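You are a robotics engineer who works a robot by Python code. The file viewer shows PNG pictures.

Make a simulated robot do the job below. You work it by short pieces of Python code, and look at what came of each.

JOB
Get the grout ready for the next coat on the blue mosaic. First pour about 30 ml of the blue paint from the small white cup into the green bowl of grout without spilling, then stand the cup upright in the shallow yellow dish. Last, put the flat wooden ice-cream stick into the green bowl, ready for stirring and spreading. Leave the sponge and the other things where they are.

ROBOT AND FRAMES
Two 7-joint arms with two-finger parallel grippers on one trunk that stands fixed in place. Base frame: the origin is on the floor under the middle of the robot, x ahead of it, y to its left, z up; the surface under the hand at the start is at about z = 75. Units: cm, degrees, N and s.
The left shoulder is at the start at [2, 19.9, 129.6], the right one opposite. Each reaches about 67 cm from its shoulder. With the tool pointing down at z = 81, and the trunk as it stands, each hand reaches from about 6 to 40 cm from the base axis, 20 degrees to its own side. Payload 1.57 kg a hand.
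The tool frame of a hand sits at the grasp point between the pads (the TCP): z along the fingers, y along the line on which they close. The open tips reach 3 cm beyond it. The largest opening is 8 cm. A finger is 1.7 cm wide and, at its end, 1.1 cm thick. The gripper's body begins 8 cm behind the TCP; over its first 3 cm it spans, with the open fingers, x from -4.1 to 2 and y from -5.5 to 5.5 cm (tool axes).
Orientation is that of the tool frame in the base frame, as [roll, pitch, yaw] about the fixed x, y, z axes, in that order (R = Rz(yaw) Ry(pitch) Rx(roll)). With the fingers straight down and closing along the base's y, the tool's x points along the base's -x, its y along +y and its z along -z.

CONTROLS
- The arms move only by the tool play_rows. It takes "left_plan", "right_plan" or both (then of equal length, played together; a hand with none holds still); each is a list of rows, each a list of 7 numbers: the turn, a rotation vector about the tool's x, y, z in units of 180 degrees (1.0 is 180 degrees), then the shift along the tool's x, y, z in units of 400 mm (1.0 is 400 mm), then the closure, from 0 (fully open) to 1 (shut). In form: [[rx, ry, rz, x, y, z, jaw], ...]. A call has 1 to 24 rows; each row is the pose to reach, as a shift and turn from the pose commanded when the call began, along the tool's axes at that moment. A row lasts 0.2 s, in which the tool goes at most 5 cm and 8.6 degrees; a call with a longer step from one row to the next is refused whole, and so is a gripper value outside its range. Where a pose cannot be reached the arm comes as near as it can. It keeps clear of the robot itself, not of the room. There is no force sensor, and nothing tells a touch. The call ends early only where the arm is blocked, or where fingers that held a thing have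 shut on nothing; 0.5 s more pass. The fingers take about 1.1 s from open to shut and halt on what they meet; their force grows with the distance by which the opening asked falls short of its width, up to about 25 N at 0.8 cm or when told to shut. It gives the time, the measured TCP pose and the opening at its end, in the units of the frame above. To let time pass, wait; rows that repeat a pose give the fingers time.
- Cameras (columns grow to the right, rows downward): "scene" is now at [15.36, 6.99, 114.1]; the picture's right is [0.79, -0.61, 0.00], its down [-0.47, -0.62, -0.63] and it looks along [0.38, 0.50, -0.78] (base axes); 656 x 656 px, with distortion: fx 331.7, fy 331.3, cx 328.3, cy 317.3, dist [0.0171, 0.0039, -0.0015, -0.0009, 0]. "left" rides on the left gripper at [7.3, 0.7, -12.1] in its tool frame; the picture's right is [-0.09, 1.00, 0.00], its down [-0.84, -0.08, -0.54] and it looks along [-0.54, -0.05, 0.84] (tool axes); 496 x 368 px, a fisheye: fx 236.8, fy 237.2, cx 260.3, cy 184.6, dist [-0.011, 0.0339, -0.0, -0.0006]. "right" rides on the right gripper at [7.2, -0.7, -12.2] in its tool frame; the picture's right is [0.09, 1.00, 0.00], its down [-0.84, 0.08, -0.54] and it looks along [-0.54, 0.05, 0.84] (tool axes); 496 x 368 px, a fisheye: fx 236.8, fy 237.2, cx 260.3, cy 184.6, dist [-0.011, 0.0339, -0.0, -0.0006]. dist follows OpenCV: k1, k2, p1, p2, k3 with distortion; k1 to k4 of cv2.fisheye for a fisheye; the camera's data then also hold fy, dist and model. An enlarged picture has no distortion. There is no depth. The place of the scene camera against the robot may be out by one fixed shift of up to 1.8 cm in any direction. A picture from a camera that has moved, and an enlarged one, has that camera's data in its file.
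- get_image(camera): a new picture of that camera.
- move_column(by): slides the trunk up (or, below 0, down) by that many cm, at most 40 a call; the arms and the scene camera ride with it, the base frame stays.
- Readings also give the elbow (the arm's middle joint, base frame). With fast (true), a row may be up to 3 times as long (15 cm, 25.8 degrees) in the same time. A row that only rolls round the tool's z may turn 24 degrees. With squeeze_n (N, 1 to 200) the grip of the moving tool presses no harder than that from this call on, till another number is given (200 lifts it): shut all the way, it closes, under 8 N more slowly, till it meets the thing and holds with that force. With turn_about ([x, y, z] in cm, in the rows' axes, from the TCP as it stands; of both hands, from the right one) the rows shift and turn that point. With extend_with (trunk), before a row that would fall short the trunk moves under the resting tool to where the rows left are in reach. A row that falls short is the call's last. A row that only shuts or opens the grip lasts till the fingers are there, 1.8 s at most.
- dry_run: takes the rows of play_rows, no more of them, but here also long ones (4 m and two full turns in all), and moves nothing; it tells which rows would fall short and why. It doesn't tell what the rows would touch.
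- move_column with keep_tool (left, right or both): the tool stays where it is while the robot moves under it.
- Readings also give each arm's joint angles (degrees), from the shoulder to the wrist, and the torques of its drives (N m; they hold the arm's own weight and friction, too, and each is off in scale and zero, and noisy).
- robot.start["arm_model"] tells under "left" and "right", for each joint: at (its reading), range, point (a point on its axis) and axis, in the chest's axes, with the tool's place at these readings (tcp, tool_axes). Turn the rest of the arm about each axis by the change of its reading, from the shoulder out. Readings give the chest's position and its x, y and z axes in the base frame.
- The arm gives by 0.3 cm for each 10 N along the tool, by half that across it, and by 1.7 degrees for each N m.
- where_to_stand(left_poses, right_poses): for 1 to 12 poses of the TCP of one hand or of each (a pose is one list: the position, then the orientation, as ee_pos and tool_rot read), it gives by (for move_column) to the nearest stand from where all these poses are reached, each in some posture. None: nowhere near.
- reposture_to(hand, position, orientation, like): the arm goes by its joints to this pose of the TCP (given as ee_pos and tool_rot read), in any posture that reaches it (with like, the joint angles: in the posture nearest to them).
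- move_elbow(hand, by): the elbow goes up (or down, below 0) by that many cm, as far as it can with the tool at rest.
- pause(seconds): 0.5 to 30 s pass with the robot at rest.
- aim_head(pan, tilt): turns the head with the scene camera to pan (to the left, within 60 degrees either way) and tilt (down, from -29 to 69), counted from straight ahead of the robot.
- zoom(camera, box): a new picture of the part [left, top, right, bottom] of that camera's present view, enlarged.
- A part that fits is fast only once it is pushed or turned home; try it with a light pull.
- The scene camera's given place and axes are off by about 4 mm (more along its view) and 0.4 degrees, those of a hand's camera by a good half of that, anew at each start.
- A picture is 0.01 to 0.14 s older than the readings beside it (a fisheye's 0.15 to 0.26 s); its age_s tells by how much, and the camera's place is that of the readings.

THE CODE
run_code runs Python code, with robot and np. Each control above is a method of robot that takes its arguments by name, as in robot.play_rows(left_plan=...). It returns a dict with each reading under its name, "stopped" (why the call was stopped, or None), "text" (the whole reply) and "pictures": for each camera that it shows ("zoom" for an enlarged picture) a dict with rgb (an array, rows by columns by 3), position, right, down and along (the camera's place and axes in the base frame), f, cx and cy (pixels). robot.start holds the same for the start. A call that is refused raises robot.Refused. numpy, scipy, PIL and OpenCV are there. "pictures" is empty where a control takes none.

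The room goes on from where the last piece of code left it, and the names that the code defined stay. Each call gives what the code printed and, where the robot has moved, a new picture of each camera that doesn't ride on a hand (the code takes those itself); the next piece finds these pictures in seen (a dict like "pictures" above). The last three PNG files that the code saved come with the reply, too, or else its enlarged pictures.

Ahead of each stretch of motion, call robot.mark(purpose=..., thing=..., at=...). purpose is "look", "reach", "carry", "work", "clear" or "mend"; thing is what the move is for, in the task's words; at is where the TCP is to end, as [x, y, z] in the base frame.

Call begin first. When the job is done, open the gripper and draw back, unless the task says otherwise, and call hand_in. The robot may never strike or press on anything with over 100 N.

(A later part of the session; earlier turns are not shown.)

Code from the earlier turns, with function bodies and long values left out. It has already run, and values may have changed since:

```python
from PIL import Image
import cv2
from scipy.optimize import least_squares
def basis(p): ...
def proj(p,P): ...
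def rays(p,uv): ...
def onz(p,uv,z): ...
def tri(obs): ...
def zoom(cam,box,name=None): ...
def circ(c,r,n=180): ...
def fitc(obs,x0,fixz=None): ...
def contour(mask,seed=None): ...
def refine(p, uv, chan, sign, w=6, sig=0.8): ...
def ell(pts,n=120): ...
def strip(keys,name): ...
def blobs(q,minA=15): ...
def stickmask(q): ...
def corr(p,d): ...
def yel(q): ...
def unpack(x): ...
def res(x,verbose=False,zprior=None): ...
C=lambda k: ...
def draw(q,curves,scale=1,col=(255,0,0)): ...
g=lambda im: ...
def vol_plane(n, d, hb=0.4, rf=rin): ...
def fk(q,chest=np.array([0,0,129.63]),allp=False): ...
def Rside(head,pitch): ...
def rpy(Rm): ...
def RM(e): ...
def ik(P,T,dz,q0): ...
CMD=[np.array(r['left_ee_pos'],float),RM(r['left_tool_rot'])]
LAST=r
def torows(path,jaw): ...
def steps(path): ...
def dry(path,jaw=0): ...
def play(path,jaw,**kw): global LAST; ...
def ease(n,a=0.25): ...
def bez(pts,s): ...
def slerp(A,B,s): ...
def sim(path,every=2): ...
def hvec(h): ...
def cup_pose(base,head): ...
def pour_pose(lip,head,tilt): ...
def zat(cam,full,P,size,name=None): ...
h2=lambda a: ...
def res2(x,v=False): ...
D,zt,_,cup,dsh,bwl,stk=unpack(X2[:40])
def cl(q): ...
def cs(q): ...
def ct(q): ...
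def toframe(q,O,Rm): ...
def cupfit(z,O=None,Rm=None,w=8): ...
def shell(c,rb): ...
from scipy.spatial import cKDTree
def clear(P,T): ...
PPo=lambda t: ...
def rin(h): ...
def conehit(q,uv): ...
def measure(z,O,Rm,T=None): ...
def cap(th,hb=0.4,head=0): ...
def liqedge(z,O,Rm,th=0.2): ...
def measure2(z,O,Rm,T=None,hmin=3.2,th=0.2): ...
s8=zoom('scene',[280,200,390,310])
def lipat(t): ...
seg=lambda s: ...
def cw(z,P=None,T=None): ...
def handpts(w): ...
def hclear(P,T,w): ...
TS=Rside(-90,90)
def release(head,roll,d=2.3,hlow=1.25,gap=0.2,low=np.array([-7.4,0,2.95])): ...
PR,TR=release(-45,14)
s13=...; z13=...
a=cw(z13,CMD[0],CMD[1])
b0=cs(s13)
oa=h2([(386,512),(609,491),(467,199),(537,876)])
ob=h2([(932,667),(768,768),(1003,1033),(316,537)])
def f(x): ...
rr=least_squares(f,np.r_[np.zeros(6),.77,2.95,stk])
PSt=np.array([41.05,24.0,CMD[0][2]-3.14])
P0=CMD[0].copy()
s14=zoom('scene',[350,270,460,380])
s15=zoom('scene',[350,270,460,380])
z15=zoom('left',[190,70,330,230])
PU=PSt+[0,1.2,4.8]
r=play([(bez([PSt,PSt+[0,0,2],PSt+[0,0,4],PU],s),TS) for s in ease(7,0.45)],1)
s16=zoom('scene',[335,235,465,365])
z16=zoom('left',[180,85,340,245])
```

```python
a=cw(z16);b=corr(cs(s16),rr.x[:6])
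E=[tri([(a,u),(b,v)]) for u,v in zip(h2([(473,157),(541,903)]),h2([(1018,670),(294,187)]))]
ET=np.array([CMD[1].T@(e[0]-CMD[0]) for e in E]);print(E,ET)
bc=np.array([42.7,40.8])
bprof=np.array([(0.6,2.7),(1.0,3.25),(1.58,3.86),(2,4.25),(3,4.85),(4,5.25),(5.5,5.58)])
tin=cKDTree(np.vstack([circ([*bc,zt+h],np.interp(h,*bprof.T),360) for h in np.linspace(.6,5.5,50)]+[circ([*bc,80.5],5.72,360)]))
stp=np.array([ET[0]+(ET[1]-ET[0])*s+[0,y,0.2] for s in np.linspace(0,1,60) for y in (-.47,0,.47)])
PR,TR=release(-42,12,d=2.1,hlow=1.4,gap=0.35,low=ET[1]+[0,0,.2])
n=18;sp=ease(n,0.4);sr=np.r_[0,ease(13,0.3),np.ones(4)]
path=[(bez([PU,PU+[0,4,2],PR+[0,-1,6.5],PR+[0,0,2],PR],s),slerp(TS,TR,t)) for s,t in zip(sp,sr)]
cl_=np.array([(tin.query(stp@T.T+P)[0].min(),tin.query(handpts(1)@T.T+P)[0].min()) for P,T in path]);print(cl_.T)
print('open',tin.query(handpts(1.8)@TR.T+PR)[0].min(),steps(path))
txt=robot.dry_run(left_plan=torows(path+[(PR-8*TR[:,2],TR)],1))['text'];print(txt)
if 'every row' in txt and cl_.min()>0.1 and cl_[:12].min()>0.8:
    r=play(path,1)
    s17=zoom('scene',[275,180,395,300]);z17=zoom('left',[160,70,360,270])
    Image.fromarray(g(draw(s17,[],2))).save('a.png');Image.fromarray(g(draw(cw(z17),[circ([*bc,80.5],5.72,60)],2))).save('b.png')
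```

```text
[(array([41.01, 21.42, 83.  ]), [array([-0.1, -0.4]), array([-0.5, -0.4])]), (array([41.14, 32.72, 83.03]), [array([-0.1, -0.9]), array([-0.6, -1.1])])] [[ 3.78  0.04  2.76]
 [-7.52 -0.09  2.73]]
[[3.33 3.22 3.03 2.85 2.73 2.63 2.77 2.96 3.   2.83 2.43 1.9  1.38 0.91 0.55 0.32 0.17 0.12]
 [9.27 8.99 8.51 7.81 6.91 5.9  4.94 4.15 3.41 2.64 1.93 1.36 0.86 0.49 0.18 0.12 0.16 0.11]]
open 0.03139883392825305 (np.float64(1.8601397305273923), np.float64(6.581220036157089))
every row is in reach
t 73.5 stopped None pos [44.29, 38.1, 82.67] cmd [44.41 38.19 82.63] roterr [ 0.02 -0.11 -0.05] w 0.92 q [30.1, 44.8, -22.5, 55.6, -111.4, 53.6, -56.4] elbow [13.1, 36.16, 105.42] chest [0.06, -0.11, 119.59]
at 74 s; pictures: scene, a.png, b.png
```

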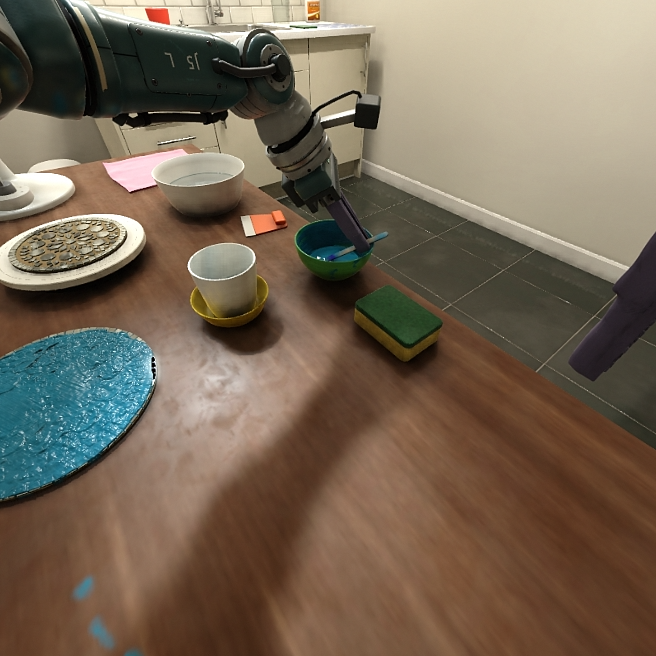

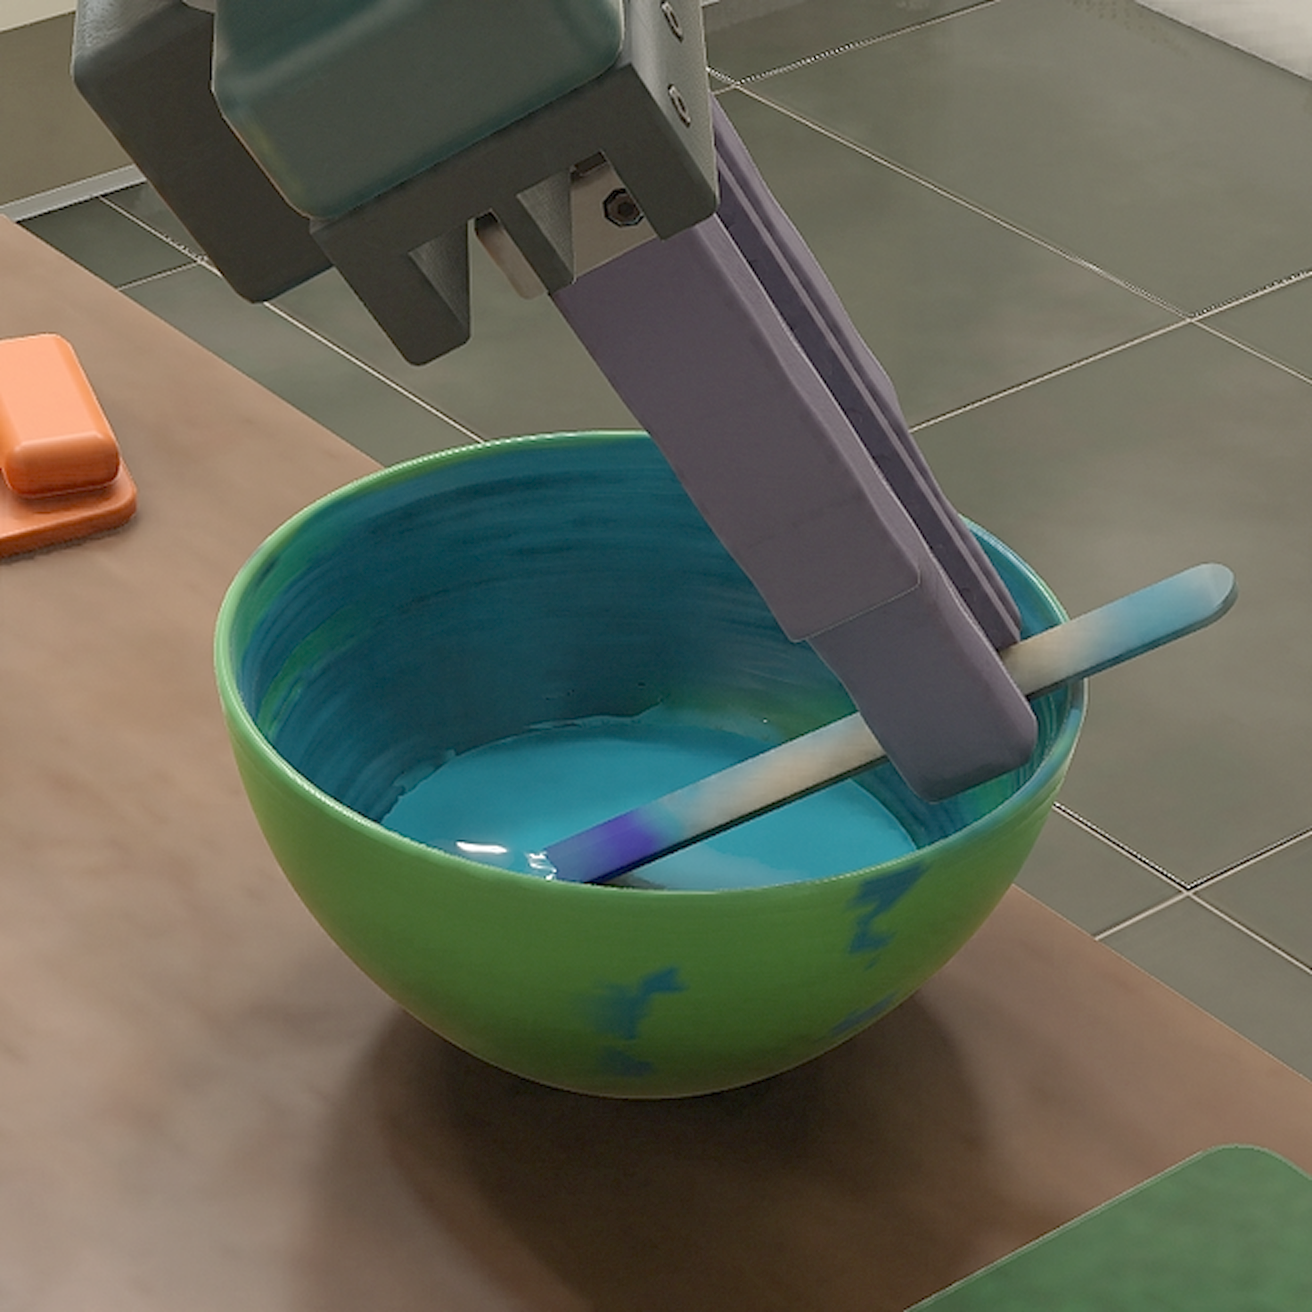

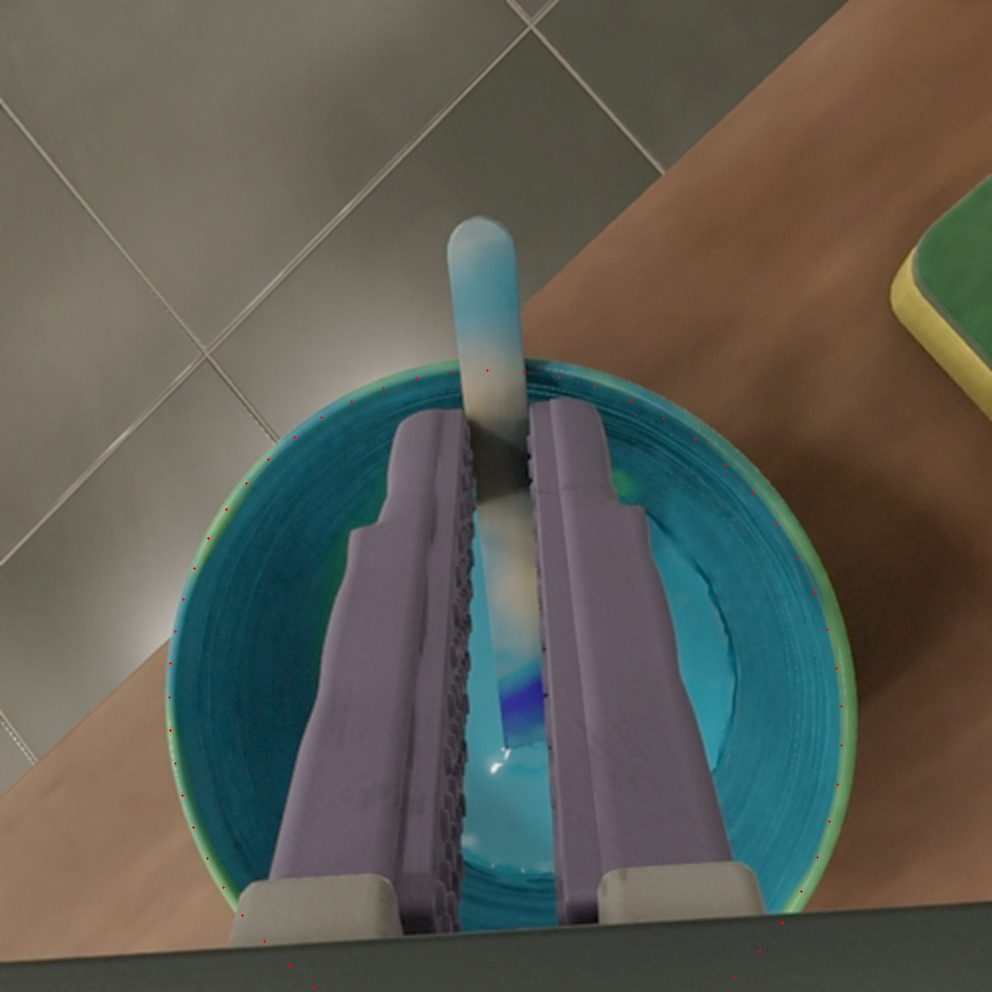

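```python
def warp(src,dst):
    k=dst['f']/src['f'];M=np.array([[k,0,dst['cx']-k*src['cx']],[0,k,dst['cy']-k*src['cy']]]);return cv2.warpAffine(src['rgb'],M,(656,656),flags=cv2.INTER_CUBIC)
old=warp(s8,s17)
A=g(old)[...,1];Bq=g(s17['rgb'])[...,1]
Image.fromarray(cv2.resize(np.dstack([A,Bq,Bq]),None,fx=2,fy=2)).save('a.png')
rs=h2([(600,430),(214,655),(680,900),(1088,680),(330,495),(1000,532),(330,815),(950,850)])
rl=h2([(166,700),(300,428),(430,364),(580,365),(740,455),(857,715),(805,905),(228,900)])
print(fitc([(cs(s17),rs)],bwl,80.5),fitc([(cw(z17),rl)],bwl,80.5))
rs8=(np.array([(480,184),(118,375),(830,370),(480,560),(250,222),(700,224),(250,518),(700,518)])+.5)/1.5-.5
print(fitc([(cs(s8),rs8)],bwl,80.5))
print(LAST['left_joint torques'])
```

```text
(array([42.92, 40.65, 80.5 ,  5.87]), np.float64(0.1007436578772555)) (array([42.69, 40.69, 80.5 ,  5.85]), np.float64(0.03710446013792896))
(array([42.72, 40.73, 80.5 ,  5.79]), np.float64(0.03996839937198933))
[7.87, 4.53, 1.96, 2.67, 0.17, -0.41, -0.1]
at 74 s; pictures: a.png
```

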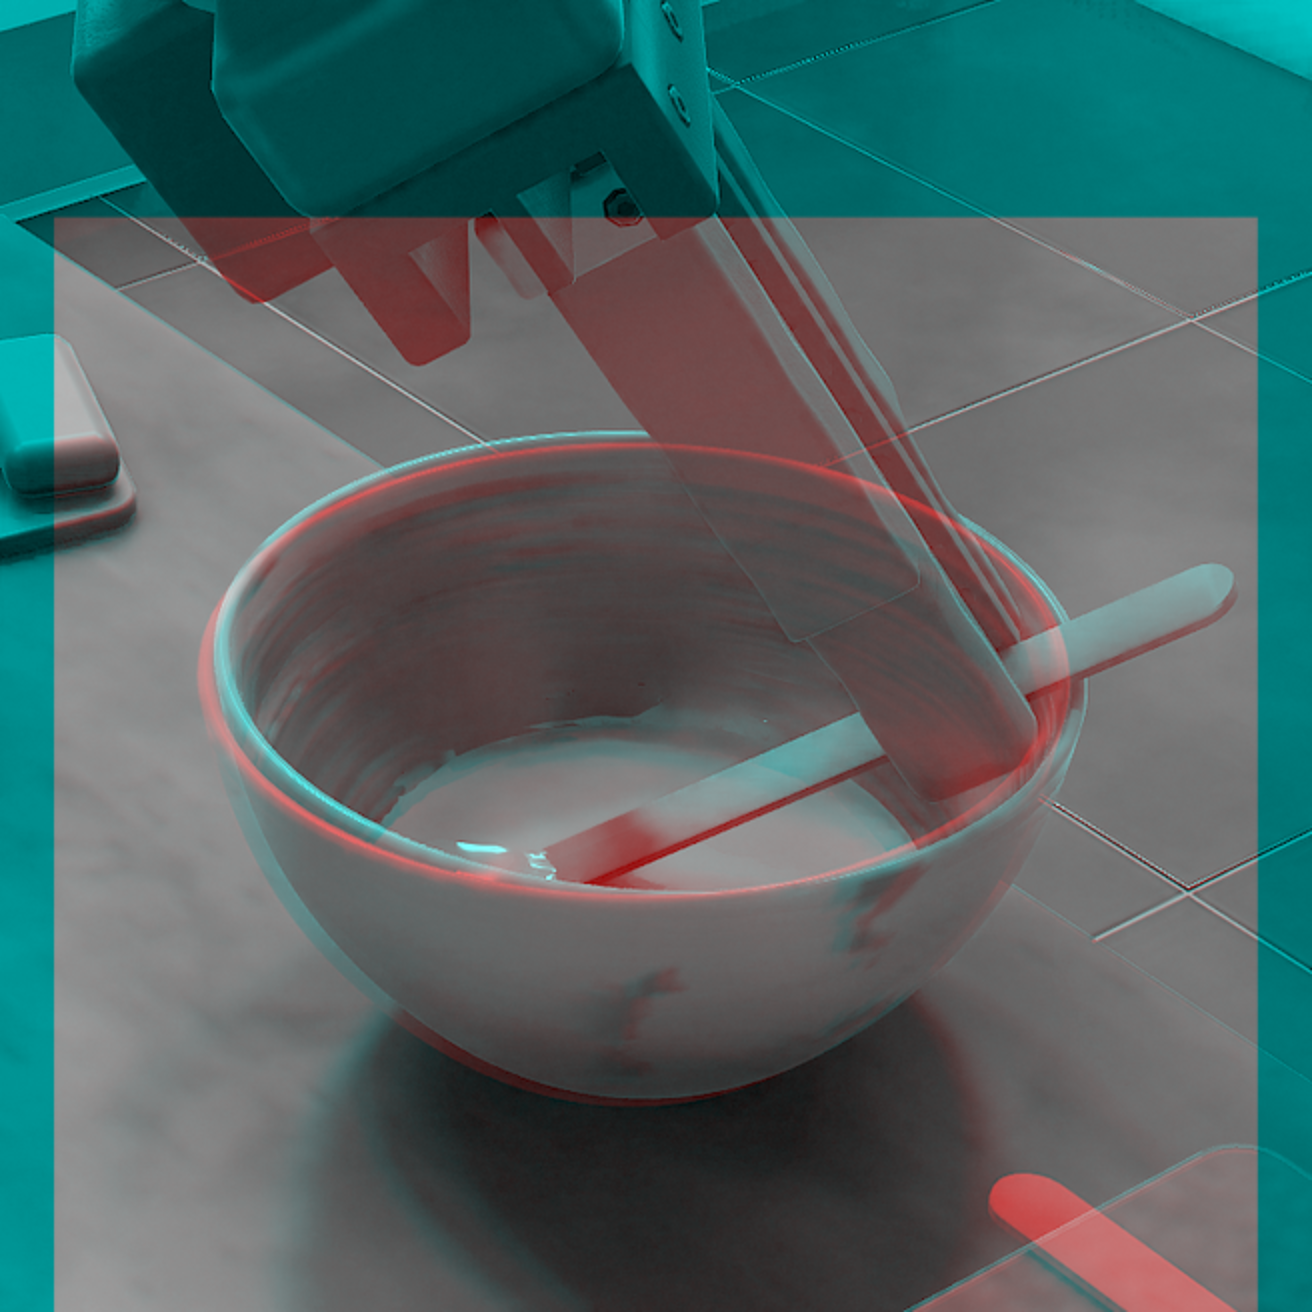

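```python
P1=PR+[-0.12,0.5,0.15]
r=play([((PR+P1)/2,TR),(P1,TR)],1)
PF=P1-7*TR[:,2]+[-5,-3,7]
robot.mark(purpose='clear',thing='flat wooden ice-cream stick',at=PF.round(1).tolist())
r=play([(P1,TR)],1-1.75/8)
s18=zoom('scene',[275,180,395,300]);z18=zoom('left',[160,70,360,270])
Image.fromarray(g(np.hstack([s18['rgb'],cv2.resize(z18['rgb'],(656,656))]))).save('a.png')
path=[(bez([P1,P1-5*TR[:,2],P1-7*TR[:,2]+[0,0,3],PF],s),TR) for s in ease(12,0.45)]
dry(path,0.7)
```

```text
t 74.8 stopped None pos [44.36, 38.48, 82.78] cmd [44.29 38.69 82.78] roterr [ 0.02 -0.11  0.05] w 0.92 q [30.4, 45.1, -22.3, 54.7, -110.7, 53.9, -57.5] elbow [12.93, 36.25, 105.73] chest [0.06, -0.11, 119.59]
t 75.7 stopped None pos [44.37, 38.49, 82.79] cmd [44.29 38.69 82.78] roterr [ 0.02 -0.11  0.05] w 1.76 q [30.4, 45.1, -22.3, 54.8, -110.7, 53.9, -57.5] elbow [12.93, 36.25, 105.73] chest [0.06, -0.11, 119.59]
steps (np.float64(2.302010991813195), np.float64(0.0))
every row is in reach
at 76 s; pictures: scene, a.png
```

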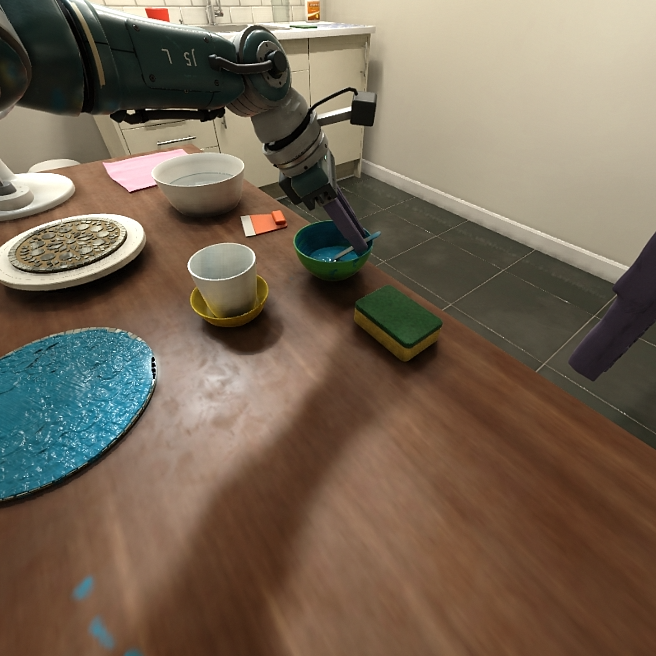

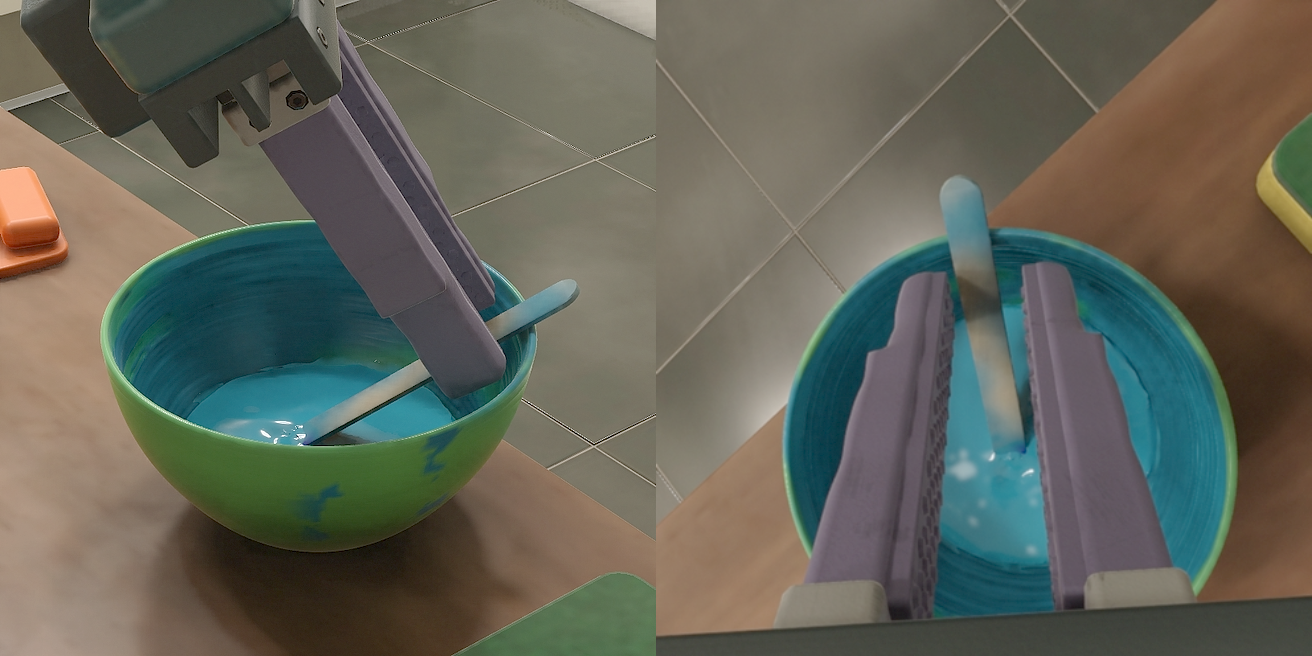

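```python
r=play(path,1-np.interp(np.arange(12),[3,10],[1.75,8])/8)
f1=zoom('scene',[175,170,455,450]);Lf=robot.get_image(camera='left')['pictures']['left']
Image.fromarray(draw(f1,[],2)).save('a.png');Image.fromarray(draw(Lf,[],2)).save('b.png')
```

```text
t 78.9 stopped None pos [35.72, 36.79, 95.76] cmd [35.77 36.9  95.71] roterr [ 0.15  0.04 -0.15] w 7.98 q [-15.7, 77.2, 11.8, 107.0, -99.8, 57.7, -26.0] elbow [3.07, 43.26, 114.2] chest [0.06, -0.11, 119.54]
at 79 s; pictures: scene, a.png, b.png
```

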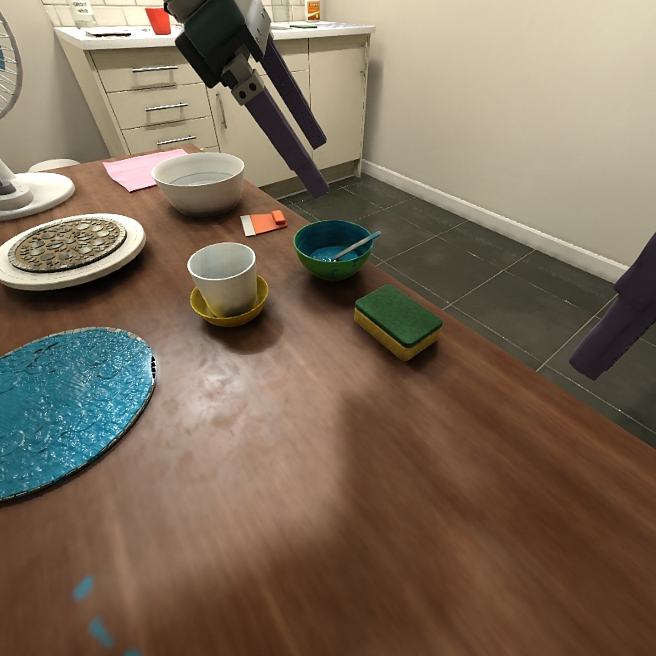

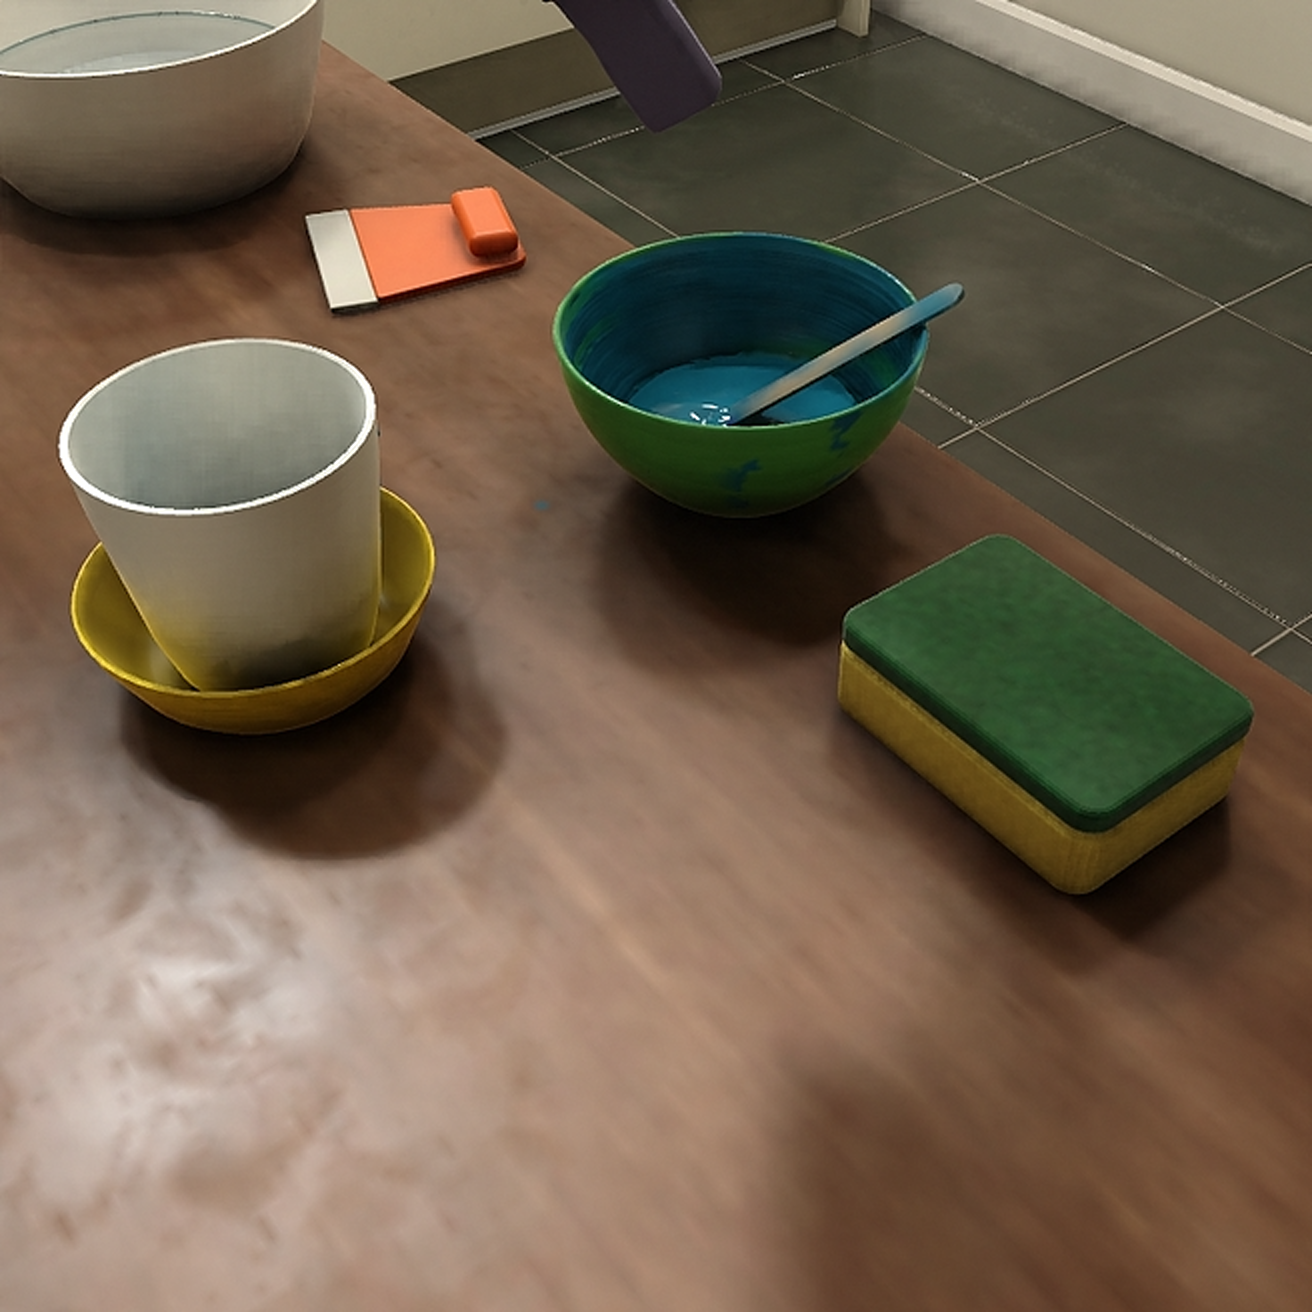

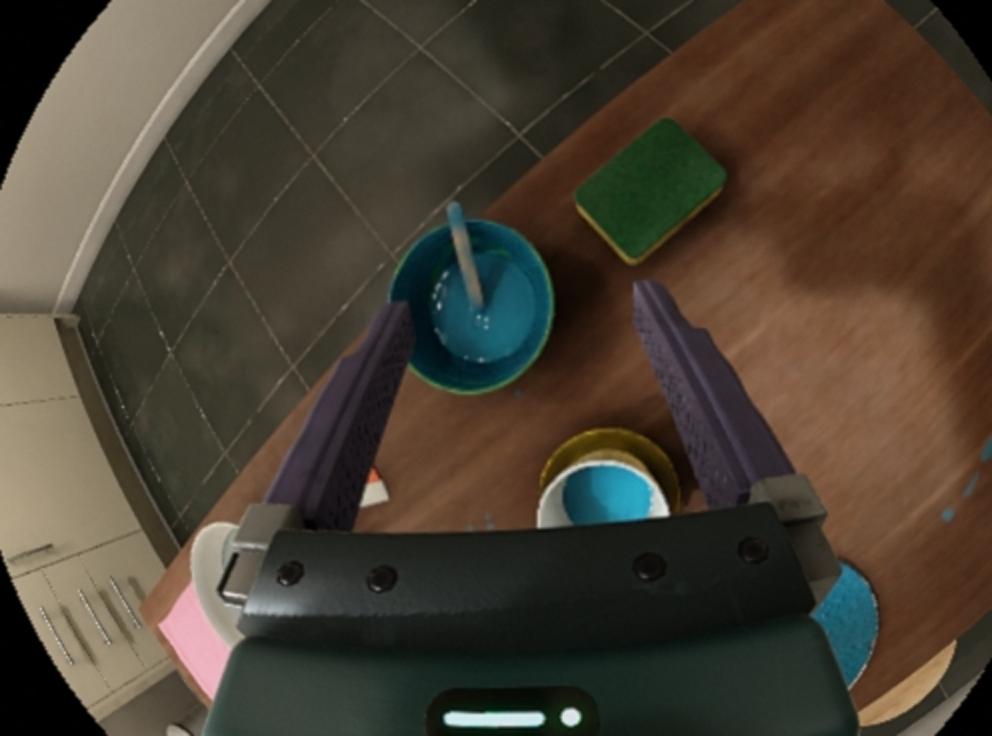

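Request:
hand_in()

```text
Handed in.
```

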